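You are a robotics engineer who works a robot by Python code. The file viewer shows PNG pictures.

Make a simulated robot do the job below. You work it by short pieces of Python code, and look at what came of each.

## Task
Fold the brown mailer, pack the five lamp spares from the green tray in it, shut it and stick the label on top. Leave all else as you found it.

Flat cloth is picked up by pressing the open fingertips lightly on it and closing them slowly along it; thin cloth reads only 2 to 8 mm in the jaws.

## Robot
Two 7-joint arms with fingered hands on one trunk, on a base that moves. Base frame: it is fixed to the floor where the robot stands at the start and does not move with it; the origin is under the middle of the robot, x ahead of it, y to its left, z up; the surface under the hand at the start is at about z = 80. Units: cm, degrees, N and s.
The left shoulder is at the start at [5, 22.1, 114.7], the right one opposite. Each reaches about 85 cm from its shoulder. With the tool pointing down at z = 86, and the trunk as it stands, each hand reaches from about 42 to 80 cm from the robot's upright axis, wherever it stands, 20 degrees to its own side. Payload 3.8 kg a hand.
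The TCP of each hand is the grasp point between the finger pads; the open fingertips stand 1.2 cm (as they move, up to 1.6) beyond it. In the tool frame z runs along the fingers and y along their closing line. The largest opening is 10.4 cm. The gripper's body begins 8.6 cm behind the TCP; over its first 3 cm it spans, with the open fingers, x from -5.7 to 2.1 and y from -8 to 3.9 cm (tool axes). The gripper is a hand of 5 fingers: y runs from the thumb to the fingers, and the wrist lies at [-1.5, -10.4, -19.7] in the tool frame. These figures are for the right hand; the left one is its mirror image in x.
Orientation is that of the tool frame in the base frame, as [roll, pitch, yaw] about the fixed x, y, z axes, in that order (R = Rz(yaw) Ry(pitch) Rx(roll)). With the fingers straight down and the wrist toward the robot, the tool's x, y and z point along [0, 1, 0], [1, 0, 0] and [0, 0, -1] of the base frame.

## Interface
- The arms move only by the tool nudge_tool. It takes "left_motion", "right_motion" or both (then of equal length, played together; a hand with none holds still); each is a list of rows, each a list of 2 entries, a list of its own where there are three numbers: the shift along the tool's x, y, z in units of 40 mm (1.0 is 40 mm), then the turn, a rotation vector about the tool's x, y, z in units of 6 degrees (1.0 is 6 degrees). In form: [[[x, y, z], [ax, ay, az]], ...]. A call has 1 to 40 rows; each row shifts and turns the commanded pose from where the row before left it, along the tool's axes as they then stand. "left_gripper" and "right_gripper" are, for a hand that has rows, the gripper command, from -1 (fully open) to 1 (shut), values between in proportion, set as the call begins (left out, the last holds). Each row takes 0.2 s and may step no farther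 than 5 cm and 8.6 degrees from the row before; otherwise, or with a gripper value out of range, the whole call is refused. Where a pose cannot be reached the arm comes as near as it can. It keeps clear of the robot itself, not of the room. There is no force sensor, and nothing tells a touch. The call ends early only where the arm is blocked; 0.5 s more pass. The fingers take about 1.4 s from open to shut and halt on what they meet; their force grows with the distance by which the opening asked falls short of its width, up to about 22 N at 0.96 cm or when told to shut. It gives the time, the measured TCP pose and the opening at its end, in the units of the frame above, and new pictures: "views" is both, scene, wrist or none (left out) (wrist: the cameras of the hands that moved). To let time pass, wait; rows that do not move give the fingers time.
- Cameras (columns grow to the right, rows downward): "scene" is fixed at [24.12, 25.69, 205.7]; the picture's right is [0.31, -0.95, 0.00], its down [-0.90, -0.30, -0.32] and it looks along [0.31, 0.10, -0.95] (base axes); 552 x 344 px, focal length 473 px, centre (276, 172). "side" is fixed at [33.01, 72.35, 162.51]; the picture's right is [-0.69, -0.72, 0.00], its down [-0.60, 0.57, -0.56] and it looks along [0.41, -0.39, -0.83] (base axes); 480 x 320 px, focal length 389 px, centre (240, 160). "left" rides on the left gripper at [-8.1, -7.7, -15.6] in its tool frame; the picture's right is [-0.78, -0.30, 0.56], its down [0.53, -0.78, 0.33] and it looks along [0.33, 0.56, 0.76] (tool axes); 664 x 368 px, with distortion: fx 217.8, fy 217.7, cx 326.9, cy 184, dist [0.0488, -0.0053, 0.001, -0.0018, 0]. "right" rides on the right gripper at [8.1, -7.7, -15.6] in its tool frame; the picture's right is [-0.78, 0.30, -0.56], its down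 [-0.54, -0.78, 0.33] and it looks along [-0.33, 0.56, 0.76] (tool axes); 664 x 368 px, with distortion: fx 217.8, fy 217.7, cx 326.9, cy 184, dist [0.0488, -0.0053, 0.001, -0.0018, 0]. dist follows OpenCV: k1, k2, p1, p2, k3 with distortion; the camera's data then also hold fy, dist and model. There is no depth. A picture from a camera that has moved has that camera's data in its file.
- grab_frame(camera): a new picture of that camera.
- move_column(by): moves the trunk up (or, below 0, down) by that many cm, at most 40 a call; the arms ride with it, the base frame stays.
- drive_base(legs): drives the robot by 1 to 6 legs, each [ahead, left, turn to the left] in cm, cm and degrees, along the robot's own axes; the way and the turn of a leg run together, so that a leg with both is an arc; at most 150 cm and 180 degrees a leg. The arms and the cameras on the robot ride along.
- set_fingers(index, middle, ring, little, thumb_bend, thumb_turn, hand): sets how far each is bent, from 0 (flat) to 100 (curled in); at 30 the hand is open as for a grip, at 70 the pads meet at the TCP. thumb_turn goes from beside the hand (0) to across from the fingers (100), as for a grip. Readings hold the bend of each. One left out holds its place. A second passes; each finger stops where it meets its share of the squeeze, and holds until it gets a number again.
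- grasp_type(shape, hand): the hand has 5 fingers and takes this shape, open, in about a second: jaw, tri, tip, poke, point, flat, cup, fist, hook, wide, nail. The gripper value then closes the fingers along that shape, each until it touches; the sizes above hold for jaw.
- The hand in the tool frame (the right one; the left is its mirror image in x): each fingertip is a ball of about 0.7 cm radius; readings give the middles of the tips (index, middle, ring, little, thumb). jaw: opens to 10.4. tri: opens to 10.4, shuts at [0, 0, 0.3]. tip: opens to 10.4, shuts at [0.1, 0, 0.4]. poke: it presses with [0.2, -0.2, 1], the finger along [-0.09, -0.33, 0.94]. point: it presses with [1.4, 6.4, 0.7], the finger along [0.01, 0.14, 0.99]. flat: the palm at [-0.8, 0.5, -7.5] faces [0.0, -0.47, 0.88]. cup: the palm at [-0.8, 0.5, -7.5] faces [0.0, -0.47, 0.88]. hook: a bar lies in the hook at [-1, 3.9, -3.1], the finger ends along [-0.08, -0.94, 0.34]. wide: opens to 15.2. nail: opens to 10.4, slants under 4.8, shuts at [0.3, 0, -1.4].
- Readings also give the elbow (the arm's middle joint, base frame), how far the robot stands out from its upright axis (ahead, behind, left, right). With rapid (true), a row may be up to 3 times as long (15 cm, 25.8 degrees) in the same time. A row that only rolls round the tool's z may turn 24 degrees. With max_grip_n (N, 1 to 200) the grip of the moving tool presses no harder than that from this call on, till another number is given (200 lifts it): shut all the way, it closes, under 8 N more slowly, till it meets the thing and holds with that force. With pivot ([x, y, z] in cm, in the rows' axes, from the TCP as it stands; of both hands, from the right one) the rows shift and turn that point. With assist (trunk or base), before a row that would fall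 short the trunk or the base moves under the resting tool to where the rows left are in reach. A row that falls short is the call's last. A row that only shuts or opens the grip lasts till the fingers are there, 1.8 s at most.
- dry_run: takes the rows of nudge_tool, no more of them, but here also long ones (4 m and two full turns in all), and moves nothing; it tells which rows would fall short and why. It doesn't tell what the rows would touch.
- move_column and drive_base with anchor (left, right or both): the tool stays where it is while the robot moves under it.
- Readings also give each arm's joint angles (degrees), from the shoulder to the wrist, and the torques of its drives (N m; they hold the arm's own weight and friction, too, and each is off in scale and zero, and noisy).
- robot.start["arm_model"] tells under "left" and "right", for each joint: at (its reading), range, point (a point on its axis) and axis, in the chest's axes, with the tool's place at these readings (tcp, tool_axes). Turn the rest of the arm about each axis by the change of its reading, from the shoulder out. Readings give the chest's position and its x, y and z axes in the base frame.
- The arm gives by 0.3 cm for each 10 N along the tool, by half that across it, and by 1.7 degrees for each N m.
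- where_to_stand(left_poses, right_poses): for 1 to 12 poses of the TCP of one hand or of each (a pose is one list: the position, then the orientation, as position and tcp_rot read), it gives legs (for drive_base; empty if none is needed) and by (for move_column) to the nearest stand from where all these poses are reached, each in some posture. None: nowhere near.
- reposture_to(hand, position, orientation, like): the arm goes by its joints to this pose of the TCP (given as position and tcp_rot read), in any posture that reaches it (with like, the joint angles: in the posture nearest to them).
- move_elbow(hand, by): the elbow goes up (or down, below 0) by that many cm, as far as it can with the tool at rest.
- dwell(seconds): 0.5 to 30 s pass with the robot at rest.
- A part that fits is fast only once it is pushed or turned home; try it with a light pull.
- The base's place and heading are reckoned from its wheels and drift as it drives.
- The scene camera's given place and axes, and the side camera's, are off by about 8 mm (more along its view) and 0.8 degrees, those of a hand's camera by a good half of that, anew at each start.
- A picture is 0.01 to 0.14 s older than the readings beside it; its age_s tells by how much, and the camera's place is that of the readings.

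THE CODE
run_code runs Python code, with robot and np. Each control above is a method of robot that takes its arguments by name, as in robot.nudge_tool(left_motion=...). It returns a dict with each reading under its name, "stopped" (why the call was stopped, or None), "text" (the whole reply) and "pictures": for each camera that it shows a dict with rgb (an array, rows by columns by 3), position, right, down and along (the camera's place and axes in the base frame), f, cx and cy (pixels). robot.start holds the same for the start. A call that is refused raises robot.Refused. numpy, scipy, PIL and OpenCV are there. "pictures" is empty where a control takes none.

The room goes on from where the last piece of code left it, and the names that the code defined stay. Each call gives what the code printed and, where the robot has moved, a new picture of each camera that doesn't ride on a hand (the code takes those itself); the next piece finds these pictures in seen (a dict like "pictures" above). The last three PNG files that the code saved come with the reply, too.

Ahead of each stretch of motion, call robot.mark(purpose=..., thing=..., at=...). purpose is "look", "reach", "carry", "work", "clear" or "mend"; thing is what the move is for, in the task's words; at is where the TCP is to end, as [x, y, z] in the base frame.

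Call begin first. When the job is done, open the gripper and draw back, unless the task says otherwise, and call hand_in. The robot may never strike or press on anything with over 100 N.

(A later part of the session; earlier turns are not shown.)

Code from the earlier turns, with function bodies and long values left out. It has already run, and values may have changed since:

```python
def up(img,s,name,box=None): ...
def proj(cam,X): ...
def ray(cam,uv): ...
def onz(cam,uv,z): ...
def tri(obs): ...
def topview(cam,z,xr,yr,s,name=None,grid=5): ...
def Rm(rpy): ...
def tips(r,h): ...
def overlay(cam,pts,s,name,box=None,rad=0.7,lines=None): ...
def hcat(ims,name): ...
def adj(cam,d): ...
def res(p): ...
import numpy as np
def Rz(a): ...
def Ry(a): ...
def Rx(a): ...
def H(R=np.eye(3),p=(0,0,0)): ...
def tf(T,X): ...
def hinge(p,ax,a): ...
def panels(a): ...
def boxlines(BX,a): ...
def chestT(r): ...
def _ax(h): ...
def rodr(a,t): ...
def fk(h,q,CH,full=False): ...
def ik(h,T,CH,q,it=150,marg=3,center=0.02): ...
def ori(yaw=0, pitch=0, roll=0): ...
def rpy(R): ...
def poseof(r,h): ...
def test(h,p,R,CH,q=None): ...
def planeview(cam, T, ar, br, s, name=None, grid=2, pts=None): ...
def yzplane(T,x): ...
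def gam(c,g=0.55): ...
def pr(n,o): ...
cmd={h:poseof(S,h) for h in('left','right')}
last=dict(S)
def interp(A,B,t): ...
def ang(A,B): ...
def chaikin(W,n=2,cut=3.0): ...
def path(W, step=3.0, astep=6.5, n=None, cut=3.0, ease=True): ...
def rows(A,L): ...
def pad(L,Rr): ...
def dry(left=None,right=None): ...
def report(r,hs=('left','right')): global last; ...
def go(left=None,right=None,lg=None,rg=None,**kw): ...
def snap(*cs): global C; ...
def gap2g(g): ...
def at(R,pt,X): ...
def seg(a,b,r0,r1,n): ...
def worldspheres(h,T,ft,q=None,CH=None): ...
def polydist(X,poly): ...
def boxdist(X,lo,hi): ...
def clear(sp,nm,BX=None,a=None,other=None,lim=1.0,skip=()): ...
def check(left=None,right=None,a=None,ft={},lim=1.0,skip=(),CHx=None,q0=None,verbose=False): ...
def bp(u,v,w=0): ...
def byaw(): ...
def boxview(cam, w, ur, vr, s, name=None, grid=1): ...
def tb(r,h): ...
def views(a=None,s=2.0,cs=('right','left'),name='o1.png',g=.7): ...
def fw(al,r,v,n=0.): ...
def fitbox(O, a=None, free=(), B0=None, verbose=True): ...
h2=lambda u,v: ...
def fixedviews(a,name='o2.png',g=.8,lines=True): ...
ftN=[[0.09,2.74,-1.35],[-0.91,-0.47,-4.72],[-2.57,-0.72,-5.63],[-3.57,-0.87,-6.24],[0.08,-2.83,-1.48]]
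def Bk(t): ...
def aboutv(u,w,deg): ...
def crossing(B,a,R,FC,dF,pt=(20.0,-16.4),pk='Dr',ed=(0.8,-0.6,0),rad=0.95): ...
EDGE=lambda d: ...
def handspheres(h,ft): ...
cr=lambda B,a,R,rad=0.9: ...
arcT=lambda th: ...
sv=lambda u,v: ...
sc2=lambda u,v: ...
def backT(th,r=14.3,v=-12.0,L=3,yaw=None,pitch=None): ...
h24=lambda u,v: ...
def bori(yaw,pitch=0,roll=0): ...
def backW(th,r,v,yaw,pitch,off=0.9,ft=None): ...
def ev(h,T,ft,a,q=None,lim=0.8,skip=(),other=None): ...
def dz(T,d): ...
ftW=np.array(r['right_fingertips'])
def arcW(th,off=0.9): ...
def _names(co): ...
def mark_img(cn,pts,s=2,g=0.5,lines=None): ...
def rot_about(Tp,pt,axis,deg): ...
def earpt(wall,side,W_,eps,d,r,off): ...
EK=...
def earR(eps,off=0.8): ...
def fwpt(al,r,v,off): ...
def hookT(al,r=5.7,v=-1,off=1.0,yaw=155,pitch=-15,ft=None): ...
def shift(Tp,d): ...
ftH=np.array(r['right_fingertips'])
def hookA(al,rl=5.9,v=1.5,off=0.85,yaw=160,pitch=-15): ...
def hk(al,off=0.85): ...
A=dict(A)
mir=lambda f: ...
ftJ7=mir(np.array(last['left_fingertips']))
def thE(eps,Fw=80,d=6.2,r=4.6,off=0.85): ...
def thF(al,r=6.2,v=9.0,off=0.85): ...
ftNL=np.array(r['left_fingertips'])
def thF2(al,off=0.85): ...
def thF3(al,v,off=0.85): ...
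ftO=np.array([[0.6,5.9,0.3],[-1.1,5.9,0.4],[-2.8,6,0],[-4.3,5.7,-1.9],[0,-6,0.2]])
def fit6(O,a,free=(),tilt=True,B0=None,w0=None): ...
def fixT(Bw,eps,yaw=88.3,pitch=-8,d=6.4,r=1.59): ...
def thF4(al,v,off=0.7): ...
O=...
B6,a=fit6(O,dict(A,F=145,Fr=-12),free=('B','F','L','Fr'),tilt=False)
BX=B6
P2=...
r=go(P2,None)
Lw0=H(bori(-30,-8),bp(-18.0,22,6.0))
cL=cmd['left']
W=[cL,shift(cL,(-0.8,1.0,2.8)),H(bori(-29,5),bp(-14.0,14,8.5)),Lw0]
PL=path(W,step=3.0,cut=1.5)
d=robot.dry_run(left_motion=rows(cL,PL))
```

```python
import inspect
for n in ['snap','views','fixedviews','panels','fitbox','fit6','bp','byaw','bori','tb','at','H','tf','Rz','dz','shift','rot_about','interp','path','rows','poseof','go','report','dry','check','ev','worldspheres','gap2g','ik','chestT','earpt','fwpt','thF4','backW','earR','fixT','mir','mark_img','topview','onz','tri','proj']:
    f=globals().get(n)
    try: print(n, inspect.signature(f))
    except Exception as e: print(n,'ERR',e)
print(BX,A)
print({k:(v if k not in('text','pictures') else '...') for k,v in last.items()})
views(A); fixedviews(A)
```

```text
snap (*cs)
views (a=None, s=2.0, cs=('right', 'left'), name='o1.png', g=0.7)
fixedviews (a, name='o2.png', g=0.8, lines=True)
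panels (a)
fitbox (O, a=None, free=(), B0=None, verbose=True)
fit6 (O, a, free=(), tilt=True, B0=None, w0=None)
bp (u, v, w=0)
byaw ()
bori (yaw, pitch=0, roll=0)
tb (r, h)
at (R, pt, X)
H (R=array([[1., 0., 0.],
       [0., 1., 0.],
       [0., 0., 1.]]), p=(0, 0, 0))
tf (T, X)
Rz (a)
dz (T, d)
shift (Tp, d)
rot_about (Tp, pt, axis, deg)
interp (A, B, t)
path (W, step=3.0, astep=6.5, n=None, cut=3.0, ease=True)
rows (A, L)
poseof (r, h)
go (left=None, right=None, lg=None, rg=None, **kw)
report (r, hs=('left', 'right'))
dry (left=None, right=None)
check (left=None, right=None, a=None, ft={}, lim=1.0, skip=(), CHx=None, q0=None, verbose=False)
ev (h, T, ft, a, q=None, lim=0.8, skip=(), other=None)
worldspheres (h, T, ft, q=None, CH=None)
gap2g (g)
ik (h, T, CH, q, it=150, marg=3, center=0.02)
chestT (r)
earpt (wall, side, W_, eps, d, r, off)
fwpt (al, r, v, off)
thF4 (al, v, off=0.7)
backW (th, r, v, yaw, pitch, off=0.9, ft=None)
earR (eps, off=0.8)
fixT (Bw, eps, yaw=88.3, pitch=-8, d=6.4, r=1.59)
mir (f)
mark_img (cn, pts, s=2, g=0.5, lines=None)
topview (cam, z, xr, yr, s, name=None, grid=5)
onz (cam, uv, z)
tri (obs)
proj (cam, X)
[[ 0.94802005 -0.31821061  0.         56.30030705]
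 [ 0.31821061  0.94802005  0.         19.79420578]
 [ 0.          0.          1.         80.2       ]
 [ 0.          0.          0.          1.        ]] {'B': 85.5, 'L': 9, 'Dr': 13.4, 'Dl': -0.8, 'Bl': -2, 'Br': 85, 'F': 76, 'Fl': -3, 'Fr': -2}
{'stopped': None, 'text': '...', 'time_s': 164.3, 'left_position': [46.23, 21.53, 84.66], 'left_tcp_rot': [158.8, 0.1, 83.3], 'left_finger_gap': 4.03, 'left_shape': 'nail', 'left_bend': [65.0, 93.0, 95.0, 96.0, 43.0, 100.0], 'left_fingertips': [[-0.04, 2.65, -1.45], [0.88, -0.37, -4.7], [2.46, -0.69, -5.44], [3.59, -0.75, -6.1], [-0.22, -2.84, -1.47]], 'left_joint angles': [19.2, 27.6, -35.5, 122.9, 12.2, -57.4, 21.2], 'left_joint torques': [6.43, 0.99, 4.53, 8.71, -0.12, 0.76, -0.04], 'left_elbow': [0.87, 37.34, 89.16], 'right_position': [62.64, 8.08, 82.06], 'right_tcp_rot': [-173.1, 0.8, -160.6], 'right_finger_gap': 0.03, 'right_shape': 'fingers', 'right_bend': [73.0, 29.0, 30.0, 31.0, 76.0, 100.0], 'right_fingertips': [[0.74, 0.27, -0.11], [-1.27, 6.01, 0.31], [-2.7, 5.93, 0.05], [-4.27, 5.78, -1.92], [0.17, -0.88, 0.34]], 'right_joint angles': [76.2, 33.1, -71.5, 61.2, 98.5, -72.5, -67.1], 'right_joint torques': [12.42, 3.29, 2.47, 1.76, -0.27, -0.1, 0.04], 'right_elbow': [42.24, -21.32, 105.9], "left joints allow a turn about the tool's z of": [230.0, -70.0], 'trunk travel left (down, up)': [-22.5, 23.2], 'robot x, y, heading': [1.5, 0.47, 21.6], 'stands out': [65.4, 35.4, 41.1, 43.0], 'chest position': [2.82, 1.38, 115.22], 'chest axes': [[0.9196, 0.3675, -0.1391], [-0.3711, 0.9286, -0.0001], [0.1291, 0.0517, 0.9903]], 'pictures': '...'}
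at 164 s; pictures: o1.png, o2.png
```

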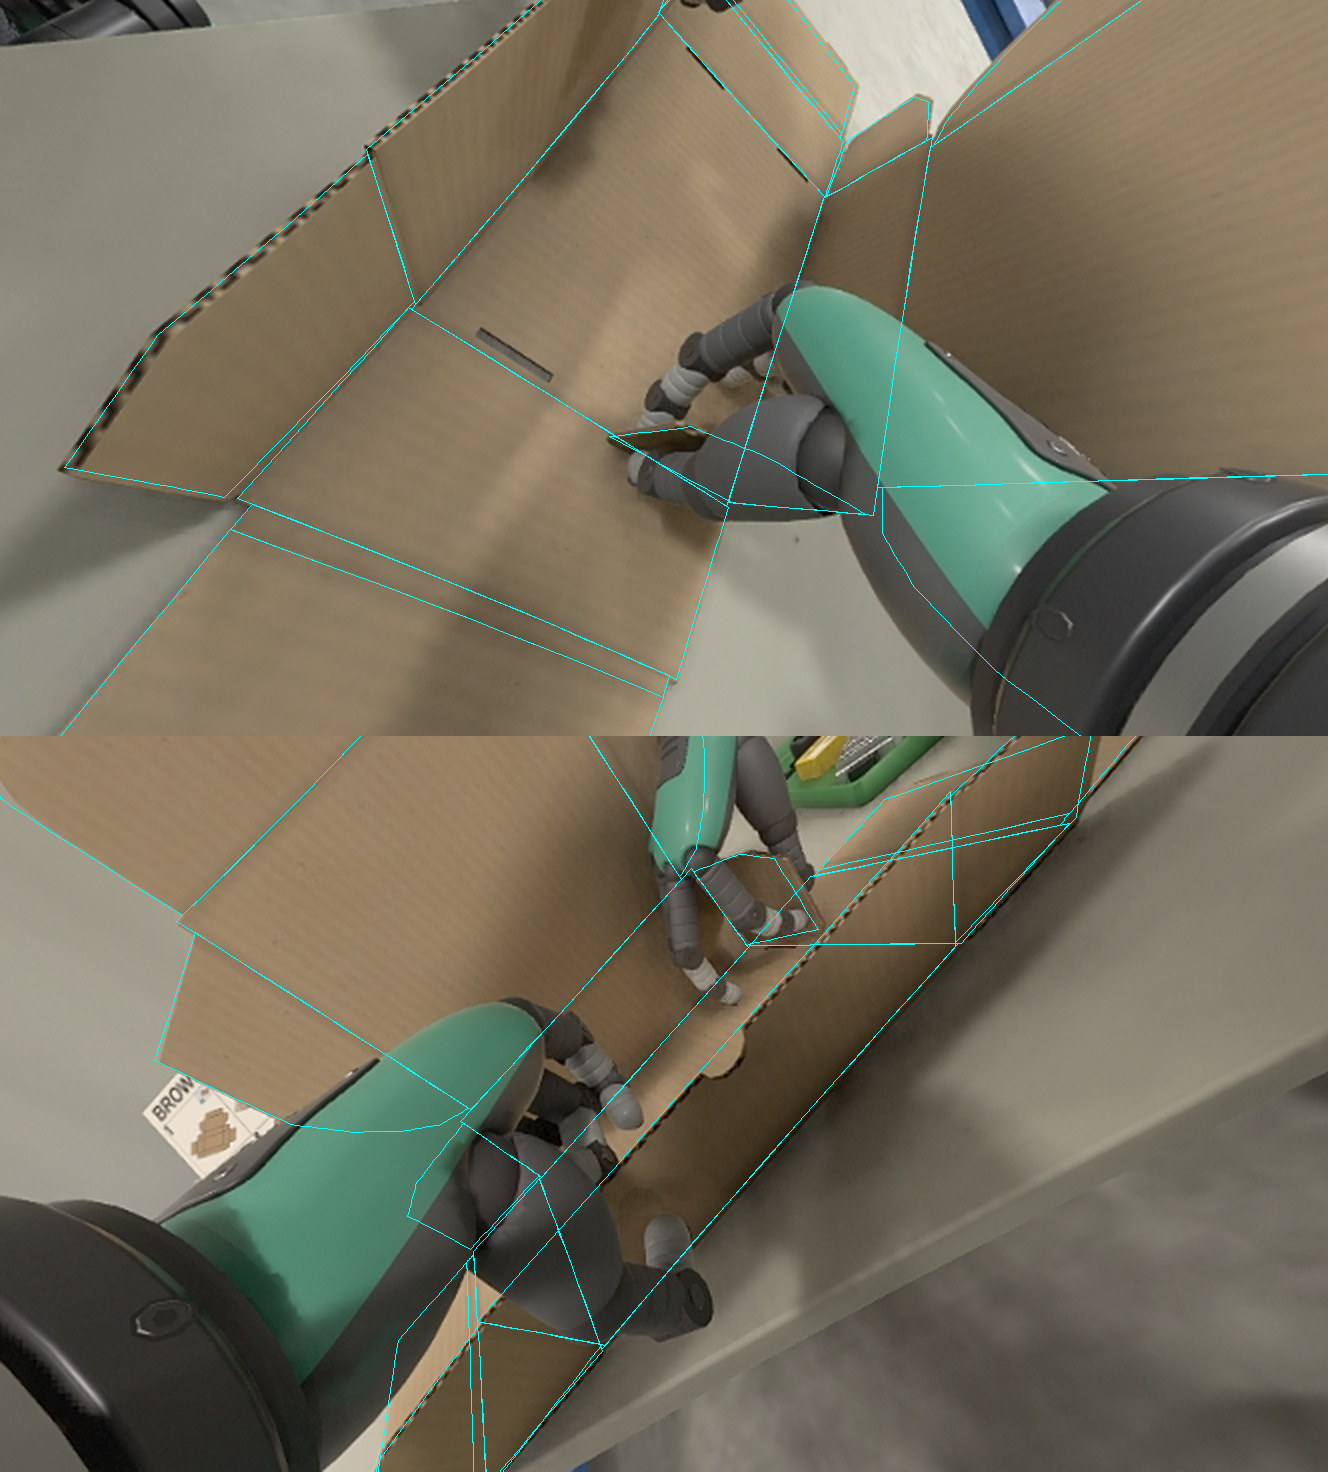

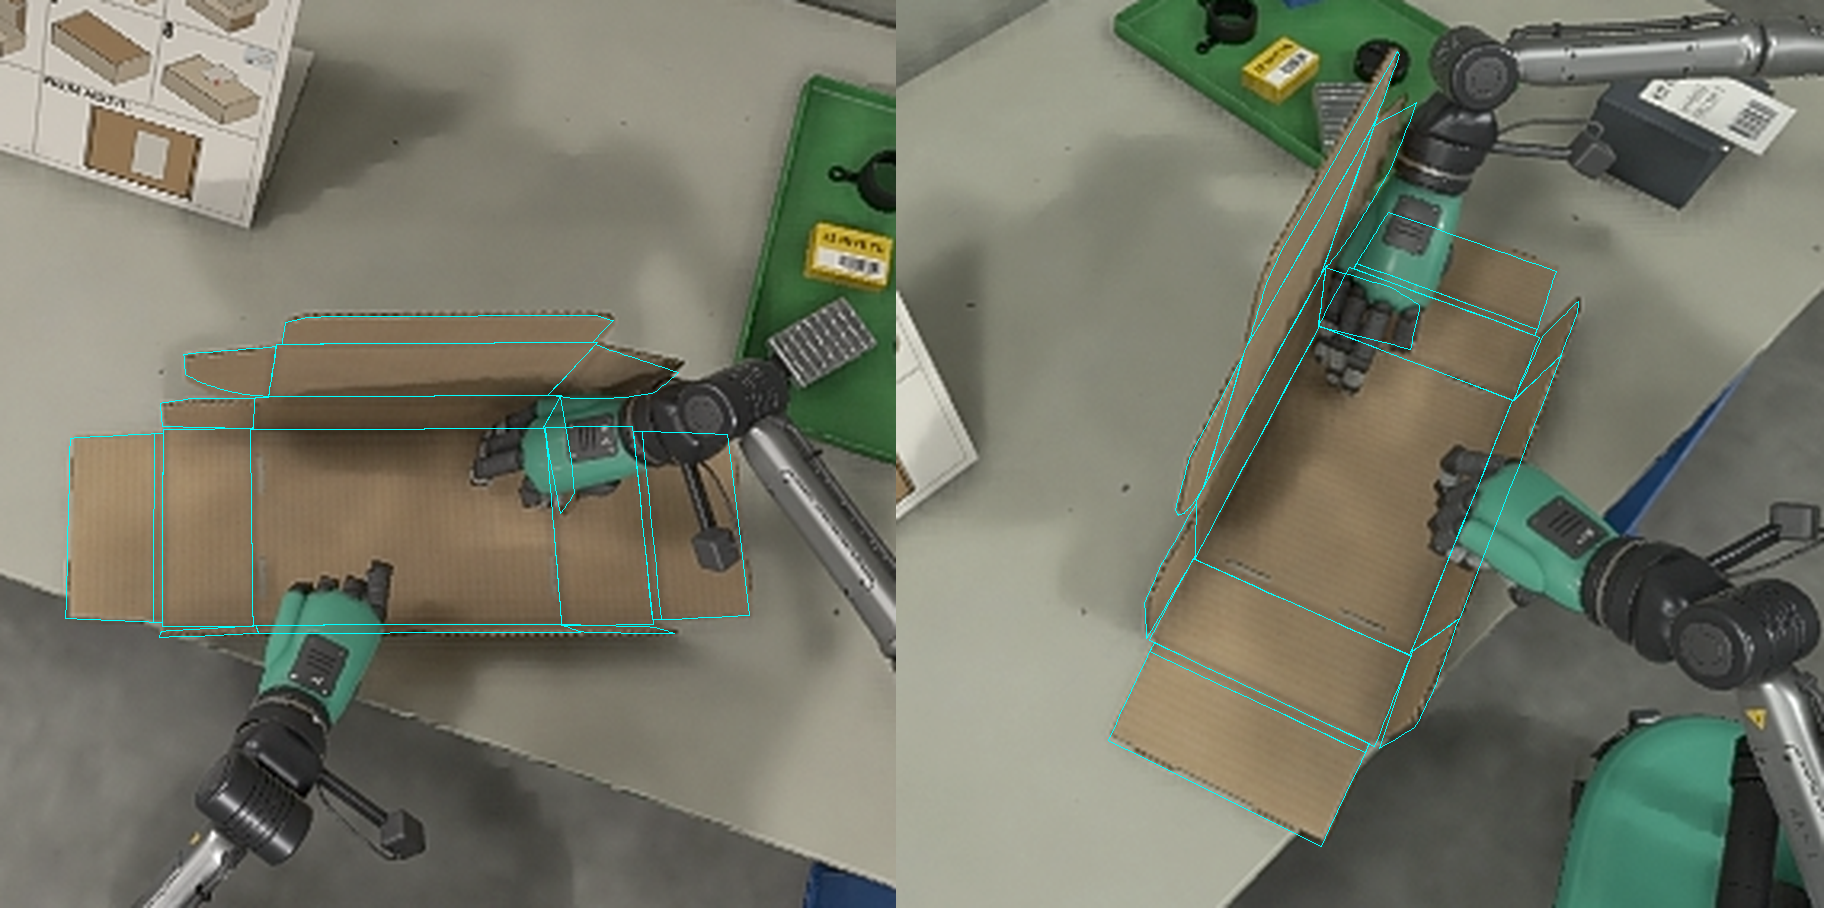

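```python
import inspect,dis
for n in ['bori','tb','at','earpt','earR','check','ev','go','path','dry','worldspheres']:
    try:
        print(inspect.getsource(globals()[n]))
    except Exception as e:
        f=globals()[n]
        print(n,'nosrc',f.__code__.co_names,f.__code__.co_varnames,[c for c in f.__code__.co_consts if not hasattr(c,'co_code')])
np.set_printoptions(precision=2,suppress=True)
print(bori(0,0,0)); print(bori(-30,-8)); print(bori(0,30))
print(len(PL),PL[0],PL[-1]); print(Lw0)
print(ftW,ftO,ftN,ftNL,ftH,ftJ7)
print(cmd)
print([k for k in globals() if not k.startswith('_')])
```

```text
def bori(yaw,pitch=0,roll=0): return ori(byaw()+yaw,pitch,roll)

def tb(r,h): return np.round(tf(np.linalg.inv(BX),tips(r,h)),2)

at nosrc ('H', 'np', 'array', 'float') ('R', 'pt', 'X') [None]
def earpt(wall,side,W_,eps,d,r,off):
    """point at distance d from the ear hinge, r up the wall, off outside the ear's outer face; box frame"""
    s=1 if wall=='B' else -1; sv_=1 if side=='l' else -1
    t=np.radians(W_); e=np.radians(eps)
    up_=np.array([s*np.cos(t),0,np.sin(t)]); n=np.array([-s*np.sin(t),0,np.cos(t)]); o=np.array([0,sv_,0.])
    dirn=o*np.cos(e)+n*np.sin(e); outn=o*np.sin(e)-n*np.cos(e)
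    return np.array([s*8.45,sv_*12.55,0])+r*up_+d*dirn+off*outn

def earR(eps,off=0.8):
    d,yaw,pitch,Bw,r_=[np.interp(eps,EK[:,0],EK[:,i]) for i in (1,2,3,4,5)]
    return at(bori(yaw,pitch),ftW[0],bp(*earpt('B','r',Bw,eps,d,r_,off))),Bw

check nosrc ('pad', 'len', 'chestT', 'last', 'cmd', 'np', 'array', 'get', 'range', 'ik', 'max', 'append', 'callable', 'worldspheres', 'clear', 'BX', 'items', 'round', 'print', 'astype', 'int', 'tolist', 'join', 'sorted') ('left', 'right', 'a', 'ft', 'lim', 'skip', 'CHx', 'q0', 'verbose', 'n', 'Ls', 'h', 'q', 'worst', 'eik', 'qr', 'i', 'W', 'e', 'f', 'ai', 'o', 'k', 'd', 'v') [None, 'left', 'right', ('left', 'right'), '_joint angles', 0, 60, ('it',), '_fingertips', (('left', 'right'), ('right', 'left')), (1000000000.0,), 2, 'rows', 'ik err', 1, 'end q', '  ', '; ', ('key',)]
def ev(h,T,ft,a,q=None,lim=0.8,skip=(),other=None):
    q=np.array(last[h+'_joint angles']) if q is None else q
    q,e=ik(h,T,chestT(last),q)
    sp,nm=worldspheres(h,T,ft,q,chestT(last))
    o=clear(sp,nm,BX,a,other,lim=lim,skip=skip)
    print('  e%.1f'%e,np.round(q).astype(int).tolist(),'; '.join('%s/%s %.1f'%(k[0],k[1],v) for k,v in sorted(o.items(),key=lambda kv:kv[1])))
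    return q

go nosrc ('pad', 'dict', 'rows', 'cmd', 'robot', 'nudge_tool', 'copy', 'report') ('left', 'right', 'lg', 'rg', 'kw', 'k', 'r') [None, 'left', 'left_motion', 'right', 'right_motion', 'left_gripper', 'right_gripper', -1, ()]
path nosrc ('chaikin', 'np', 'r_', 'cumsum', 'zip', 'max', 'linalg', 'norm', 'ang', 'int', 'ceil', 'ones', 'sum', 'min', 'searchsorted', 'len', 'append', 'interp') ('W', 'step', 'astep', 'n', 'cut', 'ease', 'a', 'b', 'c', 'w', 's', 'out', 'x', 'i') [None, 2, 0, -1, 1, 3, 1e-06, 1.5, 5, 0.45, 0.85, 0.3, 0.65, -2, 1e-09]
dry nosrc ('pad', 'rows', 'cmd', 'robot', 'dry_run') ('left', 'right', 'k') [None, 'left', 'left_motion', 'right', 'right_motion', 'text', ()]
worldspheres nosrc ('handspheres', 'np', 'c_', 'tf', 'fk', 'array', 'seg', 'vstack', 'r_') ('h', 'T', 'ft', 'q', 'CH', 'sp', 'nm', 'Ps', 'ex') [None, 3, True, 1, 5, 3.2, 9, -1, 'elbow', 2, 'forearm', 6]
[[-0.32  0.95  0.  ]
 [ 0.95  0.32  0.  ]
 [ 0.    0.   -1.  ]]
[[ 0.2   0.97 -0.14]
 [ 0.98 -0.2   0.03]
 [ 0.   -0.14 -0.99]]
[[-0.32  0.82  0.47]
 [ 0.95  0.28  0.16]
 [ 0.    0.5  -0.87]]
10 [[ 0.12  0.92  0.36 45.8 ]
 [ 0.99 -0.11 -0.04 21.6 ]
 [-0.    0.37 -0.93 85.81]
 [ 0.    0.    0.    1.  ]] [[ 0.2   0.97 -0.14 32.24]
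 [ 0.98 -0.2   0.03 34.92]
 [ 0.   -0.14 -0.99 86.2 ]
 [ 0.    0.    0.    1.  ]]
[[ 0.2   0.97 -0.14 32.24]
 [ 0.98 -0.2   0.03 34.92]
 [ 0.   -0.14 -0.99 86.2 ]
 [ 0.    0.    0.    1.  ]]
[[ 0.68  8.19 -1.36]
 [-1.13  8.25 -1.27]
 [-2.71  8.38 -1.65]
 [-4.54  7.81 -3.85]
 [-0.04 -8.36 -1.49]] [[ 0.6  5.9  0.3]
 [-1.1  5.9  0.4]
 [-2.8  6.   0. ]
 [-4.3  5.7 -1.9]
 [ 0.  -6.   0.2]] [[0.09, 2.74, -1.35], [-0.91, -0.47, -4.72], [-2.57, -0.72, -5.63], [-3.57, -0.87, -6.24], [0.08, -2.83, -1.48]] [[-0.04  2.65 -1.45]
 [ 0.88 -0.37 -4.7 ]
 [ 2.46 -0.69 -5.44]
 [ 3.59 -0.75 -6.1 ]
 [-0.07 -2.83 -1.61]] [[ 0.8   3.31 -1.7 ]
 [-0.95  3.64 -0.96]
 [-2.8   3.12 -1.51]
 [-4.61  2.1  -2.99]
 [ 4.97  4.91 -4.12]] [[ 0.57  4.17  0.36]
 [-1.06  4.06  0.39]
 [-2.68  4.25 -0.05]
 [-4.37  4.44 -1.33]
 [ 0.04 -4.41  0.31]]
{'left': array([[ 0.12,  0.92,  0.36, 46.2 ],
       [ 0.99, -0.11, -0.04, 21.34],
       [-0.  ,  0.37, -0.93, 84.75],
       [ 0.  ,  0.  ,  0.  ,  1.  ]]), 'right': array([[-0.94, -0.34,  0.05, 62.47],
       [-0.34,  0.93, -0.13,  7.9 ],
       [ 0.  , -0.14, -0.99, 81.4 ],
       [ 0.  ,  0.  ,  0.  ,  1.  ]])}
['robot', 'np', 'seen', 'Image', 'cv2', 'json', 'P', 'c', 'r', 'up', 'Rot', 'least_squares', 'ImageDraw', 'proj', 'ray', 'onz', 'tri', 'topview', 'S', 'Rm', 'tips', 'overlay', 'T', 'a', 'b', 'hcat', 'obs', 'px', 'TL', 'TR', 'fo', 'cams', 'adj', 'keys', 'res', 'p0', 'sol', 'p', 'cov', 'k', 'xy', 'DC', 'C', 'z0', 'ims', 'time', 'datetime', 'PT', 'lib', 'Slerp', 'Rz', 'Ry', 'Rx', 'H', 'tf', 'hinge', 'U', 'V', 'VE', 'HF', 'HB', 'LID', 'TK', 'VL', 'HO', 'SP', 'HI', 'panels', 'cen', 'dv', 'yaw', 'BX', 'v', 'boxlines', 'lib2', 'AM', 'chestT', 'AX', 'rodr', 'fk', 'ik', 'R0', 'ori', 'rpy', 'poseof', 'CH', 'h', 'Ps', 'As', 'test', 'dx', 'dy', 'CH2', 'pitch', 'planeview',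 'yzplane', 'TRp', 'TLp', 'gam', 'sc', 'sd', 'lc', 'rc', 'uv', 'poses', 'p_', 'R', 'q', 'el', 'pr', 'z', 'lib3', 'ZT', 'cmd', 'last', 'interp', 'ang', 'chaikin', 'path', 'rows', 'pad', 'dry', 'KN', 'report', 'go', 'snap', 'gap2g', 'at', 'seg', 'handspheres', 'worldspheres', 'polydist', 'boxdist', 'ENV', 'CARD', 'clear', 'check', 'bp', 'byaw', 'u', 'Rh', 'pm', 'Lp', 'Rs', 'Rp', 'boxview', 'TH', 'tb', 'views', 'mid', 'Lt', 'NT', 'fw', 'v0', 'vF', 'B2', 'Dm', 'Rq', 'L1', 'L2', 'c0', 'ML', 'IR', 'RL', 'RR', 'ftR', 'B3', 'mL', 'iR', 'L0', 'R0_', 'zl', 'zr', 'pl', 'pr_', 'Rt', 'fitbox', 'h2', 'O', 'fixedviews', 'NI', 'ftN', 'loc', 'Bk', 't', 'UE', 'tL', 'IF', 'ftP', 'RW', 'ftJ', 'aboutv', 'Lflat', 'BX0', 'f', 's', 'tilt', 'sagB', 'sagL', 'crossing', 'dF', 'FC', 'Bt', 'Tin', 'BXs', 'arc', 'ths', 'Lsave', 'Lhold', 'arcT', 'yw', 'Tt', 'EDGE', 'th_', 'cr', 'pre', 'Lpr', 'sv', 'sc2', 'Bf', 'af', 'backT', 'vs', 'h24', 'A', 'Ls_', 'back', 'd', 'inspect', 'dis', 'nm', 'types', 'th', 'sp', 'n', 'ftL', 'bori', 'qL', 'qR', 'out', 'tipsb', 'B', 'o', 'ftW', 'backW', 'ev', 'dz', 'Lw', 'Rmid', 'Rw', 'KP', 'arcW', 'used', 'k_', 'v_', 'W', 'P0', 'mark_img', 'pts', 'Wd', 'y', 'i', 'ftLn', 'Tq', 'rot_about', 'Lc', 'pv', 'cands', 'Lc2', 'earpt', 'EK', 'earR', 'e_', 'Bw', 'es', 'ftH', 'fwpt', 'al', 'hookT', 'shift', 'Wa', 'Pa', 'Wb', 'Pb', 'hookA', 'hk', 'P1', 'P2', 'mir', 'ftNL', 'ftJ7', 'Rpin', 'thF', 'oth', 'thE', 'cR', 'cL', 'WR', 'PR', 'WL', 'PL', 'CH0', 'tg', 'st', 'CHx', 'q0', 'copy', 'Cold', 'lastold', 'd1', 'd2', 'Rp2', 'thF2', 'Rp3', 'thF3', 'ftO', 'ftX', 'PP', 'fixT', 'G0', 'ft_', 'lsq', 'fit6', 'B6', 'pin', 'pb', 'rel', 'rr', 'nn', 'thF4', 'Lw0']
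at 164 s; pictures: none, as the robot has not moved
```

```python
ftE=np.array([[-0.6,6.15,0.15],[1.1,6.2,0.25],[2.8,6.3,-0.15],[4.3,6.0,-2.1],[-0.1,-1.3,0.35]])
EF=np.array([[-12,6.0,-30,-9],[0,6.0,-30,-9],[30,6.1,-26,-7],[60,6.3,-14,-3],[90,6.3,-2,0],[105,6.3,0,0]])
def earF(eps,off=0.85,r_=4.5,Fw=76):
    d,yw_,pt_=[np.interp(eps,EF[:,0],EF[:,i]) for i in (1,2,3)]
    return at(bori(yw_,pt_),ftE[0],bp(*earpt('F','l',Fw,eps,d,r_,off)))
q=None
for e in (-12,0,15,30,45,60,75,90,105):
    Tq=earF(e); a=dict(A,Fl=max(e,-3))
    print(e,np.round(tf(np.linalg.inv(BX),tf(Tq,ftE[[0,1,4]])),1).tolist(),end=' ')
    q=ev('left',Tq,ftE,a,q,lim=1.0)
print(np.round(tf(np.linalg.inv(BX),tf(Lw0,ftE)),1))
print(np.round(tf(np.linalg.inv(BX),[t[:3,3] for t in PL]),1))
```

```text
-12 [[-11.6, 18.2, 3.9], [-10.7, 19.7, 3.8], [-17.7, 22.4, 4.8]]   e0.0 [22, 52, -20, 127, 54, -81, 9] Fl/middle -0.6; Fl/ring_tip -0.0; Fl/ring 0.1; Fl/middle_tip 0.1; Fl/index 0.4; Fl/index_tip 1.0
0 [[-10.4, 18.6, 4.2], [-9.5, 20.0, 4.1], [-16.5, 22.7, 5.1]]   e0.0 [24, 52, -21, 124, 54, -82, 8] Fl/middle_tip -0.8; Fl/index -0.5; Fl/middle -0.4; Fl/index_tip 0.1; Fl/ring_tip 0.7; Fl/ring 0.9
15 [[-8.8, 18.6, 4.5], [-8.0, 20.1, 4.4], [-15.1, 22.5, 5.4]]   e0.0 [27, 50, -22, 122, 53, -81, 9] Fl/middle -0.8; Fl/index -0.4; Fl/middle_tip -0.3; Fl/index_tip 0.1; Fl/ring_tip 0.7; Fl/ring 0.8
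30 [[-7.3, 18.3, 4.9], [-6.5, 19.8, 4.8], [-13.7, 22.0, 5.6]]   e0.0 [29, 48, -24, 121, 51, -81, 11] Fl/index -0.4; Fl/middle -0.3; Fl/index_tip 0.1; Fl/middle_tip 0.2
45 [[-5.9, 17.5, 5.3], [-5.2, 19.1, 5.2], [-12.7, 20.5, 5.7]]   e0.0 [30, 46, -26, 121, 45, -82, 18] Fl/index -0.2; Fl/index_tip 0.1; Fl/middle 0.4; Fl/middle_tip 0.8
60 [[-4.7, 16.4, 5.6], [-4.2, 18.1, 5.5], [-11.8, 18.7, 5.8]]   e0.0 [31, 42, -29, 121, 38, -83, 26] Fl/index -0.1; Fl/index_tip 0.1
75 [[-3.8, 15.0, 5.8], [-3.6, 16.7, 5.7], [-11.2, 16.5, 5.8]]   e0.0 [33, 39, -32, 122, 30, -86, 34] Fl/index -0.1; Fl/index_tip 0.1
90 [[-3.4, 13.4, 5.9], [-3.3, 15.1, 5.8], [-10.9, 14.2, 5.7]]   e0.0 [34, 34, -36, 122, 22, -89, 41] Fl/index -0.1; Fl/index_tip 0.1
105 [[-3.4, 11.7, 5.9], [-3.4, 13.4, 5.8], [-10.9, 12.2, 5.7]]   e0.0 [36, 31, -39, 121, 19, -92, 44] Fl/index -0.0; Fl/index_tip 0.1; F/thumb_tip 0.2; Fl/thumb_tip 0.2; F/thumb 0.4; Fl/thumb 0.5
[[-13.   18.4   5. ]
 [-12.2  19.9   4.9]
 [-11.2  21.3   5.3]
 [-10.5  22.6   7.2]
 [-19.2  22.6   5.8]]
[[ -9.4   5.1   5.6]
 [-10.2   6.3   7.1]
 [-11.3   8.6   7.7]
 [-12.4  10.8   8.1]
 [-13.6  13.1   8.3]
 [-14.7  15.4   8. ]
 [-15.8  17.7   7.4]
 [-16.9  19.9   6.7]
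 [-17.7  21.3   6.2]
 [-18.   22.    6. ]]
at 164 s; pictures: none, as the robot has not moved
```

```python
print([j['range'] for j in robot.start['arm_model']['left']['joints']] if 'joints' in robot.start['arm_model']['left'] else robot.start['arm_model']['left'])
print(EK)
def fn(v,n_,r_,Fw=76):
    t=np.radians(Fw); return np.array([-8.45,v,0])+r_*np.array([-np.cos(t),0,np.sin(t)])+n_*np.array([np.sin(t),0,np.cos(t)])
ftE=np.array([[-0.6,5.9,0.3],[1.1,5.9,0.4],[2.8,6.0,0.0],[4.3,5.7,-1.9],[-0.1,-1.2,0.35]])
Wsw=[earF(e) for e in (-12,0,15,30,45,60,75,90)]+[at(bori(0,4),ftE[0],bp(*fn(v,6.15,4.2))) for v in (11.5,9.2)]
q=None
for Tq in Wsw[-3:]:
    print(np.round(tf(np.linalg.inv(BX),tf(Tq,ftE[[0,1,4]])),1).tolist(),end=' ')
    q=ev('left',Tq,ftE,dict(A,Fl=118),q,lim=1.0)
Pq=PL+path([Lw0]+Wsw,step=2.0,cut=0.5)
print(len(Pq)); print(dry(left=Pq))
```

```text
{'at': [19.93, 40.58, 15.02, 123.17, 43.45, -99.21, 11.17], 'range': [[-66.0, 170.0], [-23.0, 147.0], [-147.0, 147.0], [2.0, 144.0], [-164.0, 164.0], [-115.0, 115.0], [-172.0, 172.0]], 'point': [[3.97, 15.2, 0.02], [3.97, 22.1, 0.02], [6.24, 27.8, -6.23], [14.05, 41.68, -19.38], [22.05, 41.6, -11.97], [34.76, 37.34, 5.85], [38.66, 37.34, 1.97]], 'axis': [[0.0, -1.0, -0.0001], [0.94, 0.0, 0.3412], [-0.2591, -0.6506, 0.7139], [0.4579, -0.7335, -0.5023], [-0.5701, 0.1912, -0.799], [-0.1367, -0.9811, -0.1373], [-0.7084, -0.0001, 0.7058]], 'slides': [False, False, False, False, False, False, False], 'tcp': [47.89, 35.84, -12.21], 'tool_axes': [[-0.0001, 1.0, 0.0001], [0.99, 0.0001, 0.141], [0.141, 0.0001, -0.99]]}
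[[-12.    6.6  88.    8.   78.    4. ]
 [  0.    6.6  90.    8.   80.    4. ]
 [ 30.    6.4  90.    8.   82.    3.7]
 [ 60.    6.2  86.    6.   80.    3.2]
 [ 90.    6.   75.    4.   75.    2.6]
 [115.    6.   58.    2.   71.    2.4]
 [140.    6.   42.    0.   68.    2.3]
 [170.    6.   22.    0.   66.    2.3]]
[[-3.4, 13.4, 5.9], [-3.4, 15.1, 5.8], [-10.5, 14.1, 5.8]]   e0.0 [28, 24, -28, 121, 15, -93, 31] Fl/thumb_tip 0.9; F/thumb_tip 0.9; Fl/thumb 1.0; F/thumb 1.0
[[-3.5, 11.5, 5.6], [-3.5, 13.2, 5.5], [-10.6, 12.0, 5.0]]   e0.0 [26, 23, -32, 122, 8, -90, 36] F/thumb_tip 0.1; Fl/thumb_tip 0.2; F/thumb 0.4; Fl/thumb 0.5
[[-3.5, 9.2, 5.6], [-3.5, 10.9, 5.5], [-10.6, 9.7, 5.0]]   e0.0 [28, 20, -35, 121, 5, -91, 37] Fl/index -0.7; Fl/index_tip -0.7; F/thumb_tip 0.1; F/thumb 0.4; Fl/middle_tip 0.6; Fl/middle 0.7
22
every row is in reach
left fingertips at the last pose, as now bent (base frame): [[46.7, 26.9, 87.2], [43.2, 26.8, 90.3], [42.3, 28.2, 91.1], [41.8, 29.2, 91.8], [41.5, 25.0, 87.0]]
at 164 s; pictures: scene, side
```

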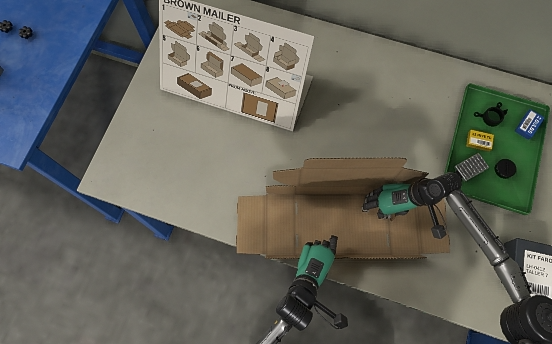

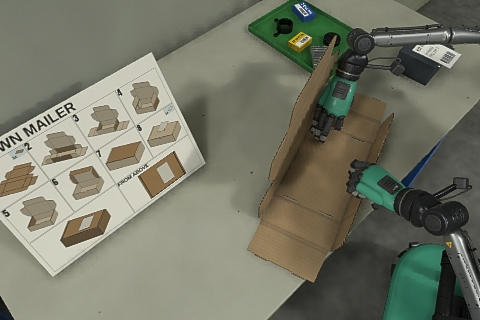

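```python
robot.mark(purpose='reach',thing='front-left ear of the brown mailer',at=Lw0[:3,3].round(1).tolist())
r=go(left=PL)
r=robot.set_fingers(hand='left',index=30,middle=30,ring=30,little=30,thumb_bend=68,thumb_turn=100); report(r)
print(r['left_fingertips'],r['left_bend']); print(tb(r,'left'))
views(A); fixedviews(A)
```

```text
>> None ["left joints allow a turn about the tool's z of: [200.0, -60.0]"]
left [32.06, 35.1, 86.22] [-172.0, 0.0, 78.5] off [-0.18  0.18  0.02] 0.1 gap 4.03 q [16, 54, -14, 131, 55, -81, 9]
right [62.64, 8.09, 82.05] [-173.1, 0.8, -160.6] off [0.17 0.19 0.65] 1.5 gap 0.03 q [76, 33, -72, 61, 98, -72, -67]
left [32.08, 35.06, 86.23] [-172.0, 0.0, 78.5] off [-0.16  0.14  0.03] 0.1 gap 0.5 q [16, 53, -14, 131, 54, -81, 9]
right [62.64, 8.09, 82.05] [-173.1, 0.8, -160.6] off [0.17 0.19 0.65] 1.5 gap 0.03 q [76, 33, -72, 61, 98, -72, -67]
[[-0.61, 1.92, -0.52], [0.97, 0.64, -2.59], [2.65, 0.01, -3.36], [3.85, -0.34, -4.2], [-0.26, -0.12, -0.65]] [68.0, 80.0, 82.0, 84.0, 62.0, 100.0]
[[-16.7   20.66   6.28]
 [-16.76  22.52   8.51]
 [-16.36  24.23   9.36]
 [-15.96  25.39  10.24]
 [-18.26  21.97   6.69]]
at 168 s; pictures: scene, side, o1.png, o2.png
```

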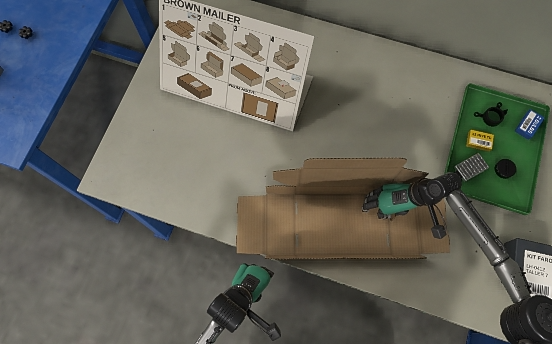

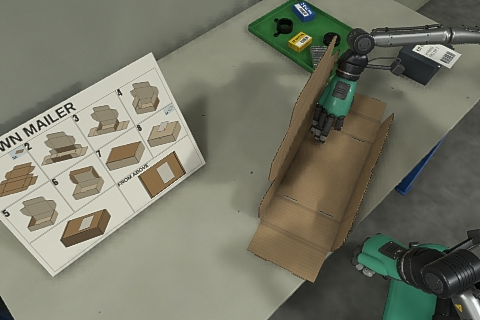

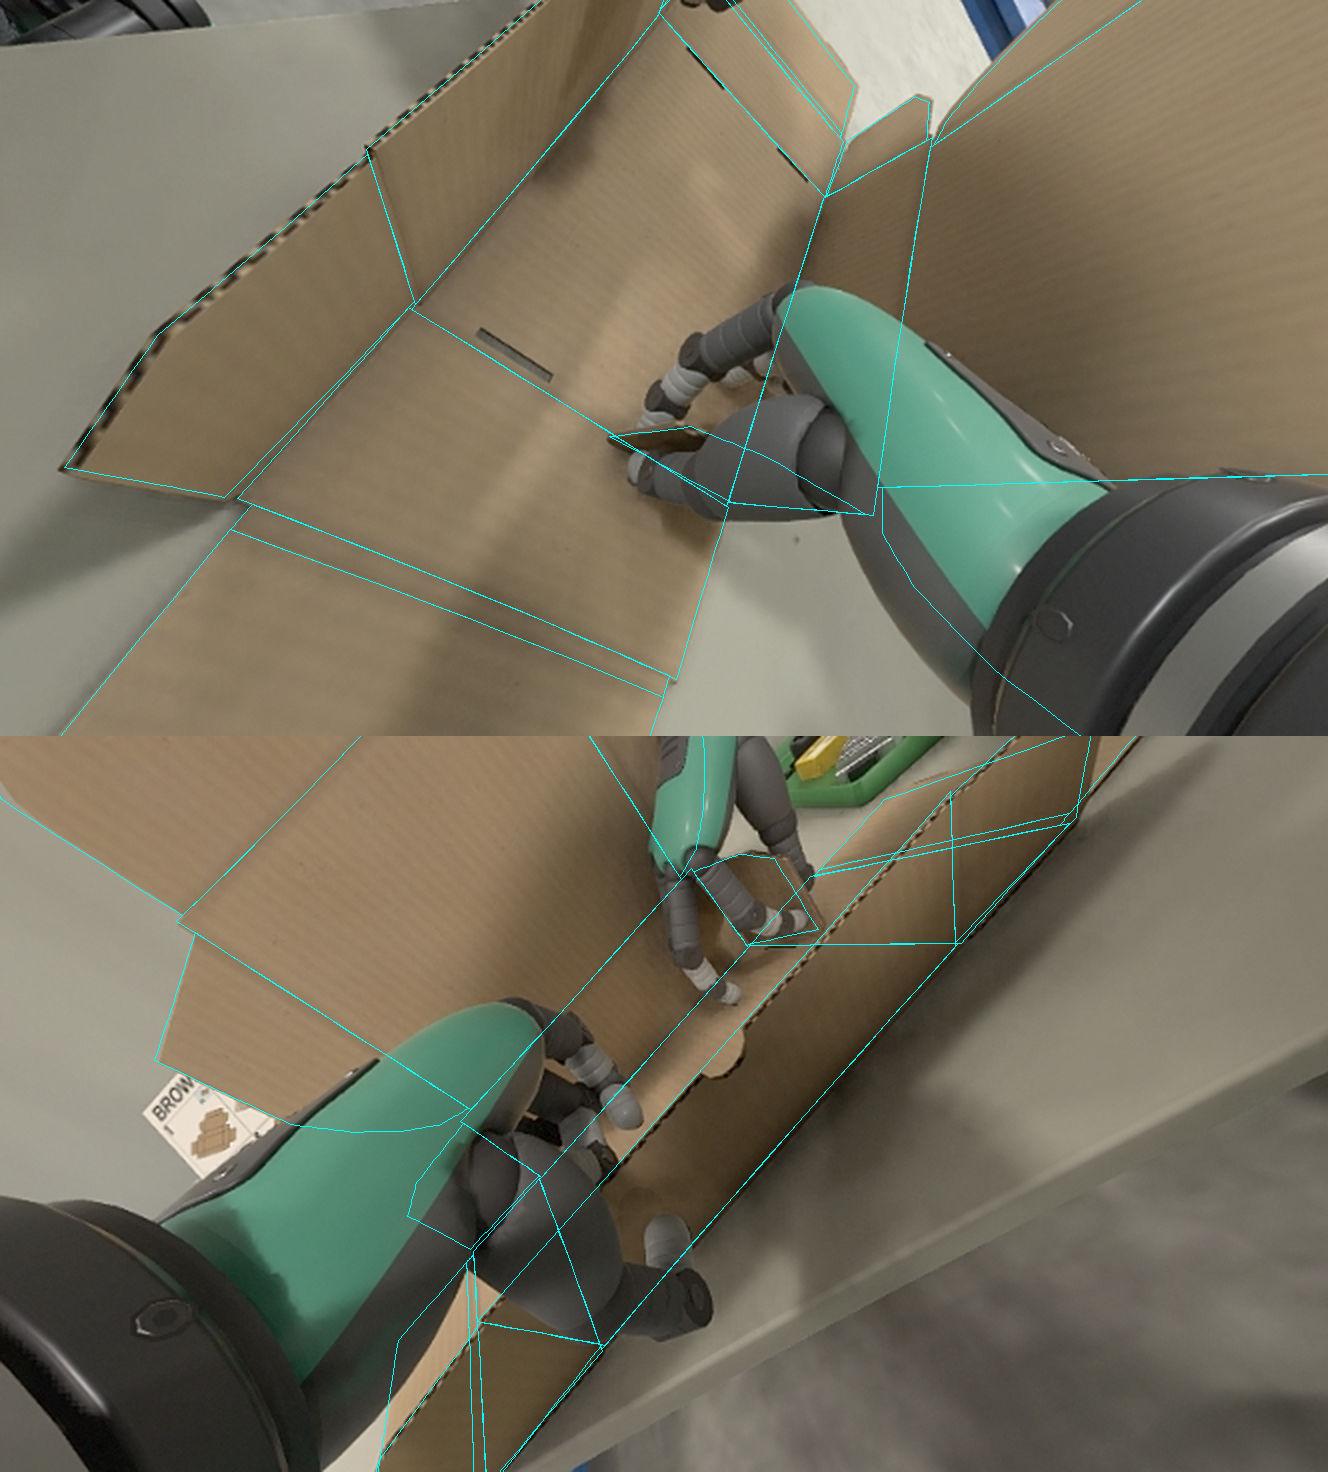

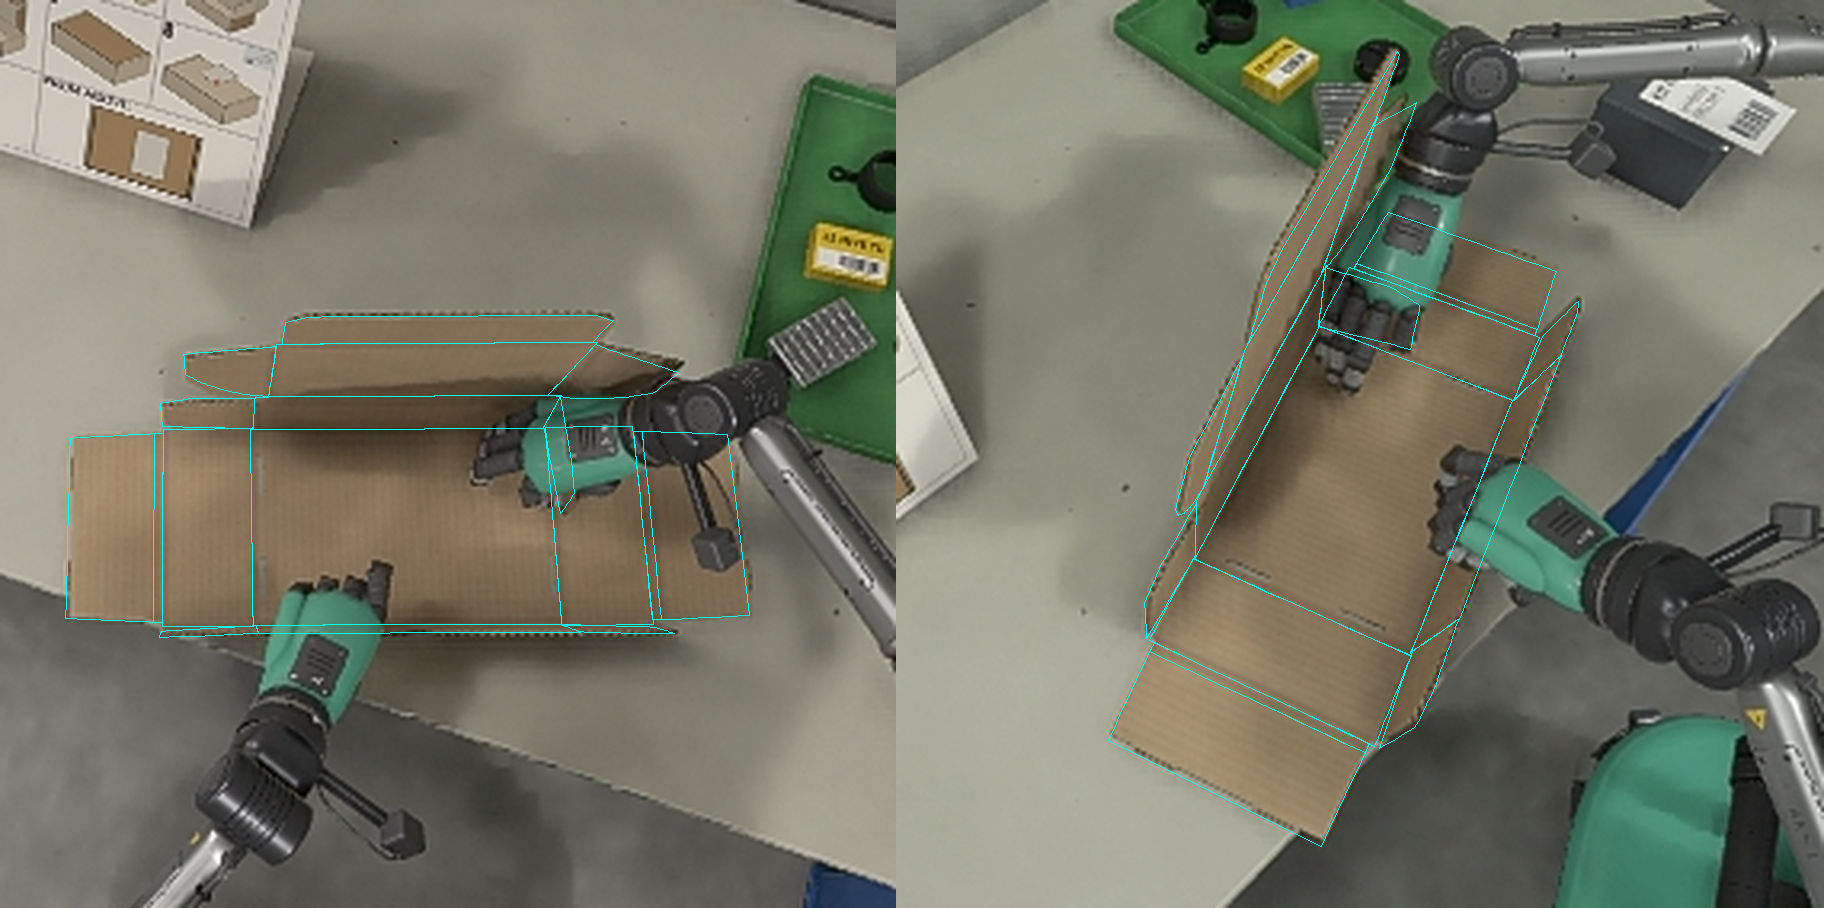

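```python
r=robot.dwell(seconds=0.5); report(r)
print(r['left_fingertips'],r['left_bend'],r['left_shape'])
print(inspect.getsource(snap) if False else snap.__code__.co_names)
snap('left','right','scene','side')
views(A); fixedviews(A)
```

```text
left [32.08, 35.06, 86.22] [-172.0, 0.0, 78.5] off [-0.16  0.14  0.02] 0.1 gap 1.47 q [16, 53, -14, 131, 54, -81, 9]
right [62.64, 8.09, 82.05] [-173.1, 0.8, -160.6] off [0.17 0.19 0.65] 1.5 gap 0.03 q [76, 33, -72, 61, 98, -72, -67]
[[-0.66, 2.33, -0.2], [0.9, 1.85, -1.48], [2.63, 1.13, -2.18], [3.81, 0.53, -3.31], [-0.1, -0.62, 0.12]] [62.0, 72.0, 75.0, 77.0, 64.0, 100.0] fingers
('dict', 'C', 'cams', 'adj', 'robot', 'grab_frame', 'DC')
at 168 s; pictures: scene, side, o1.png, o2.png
```

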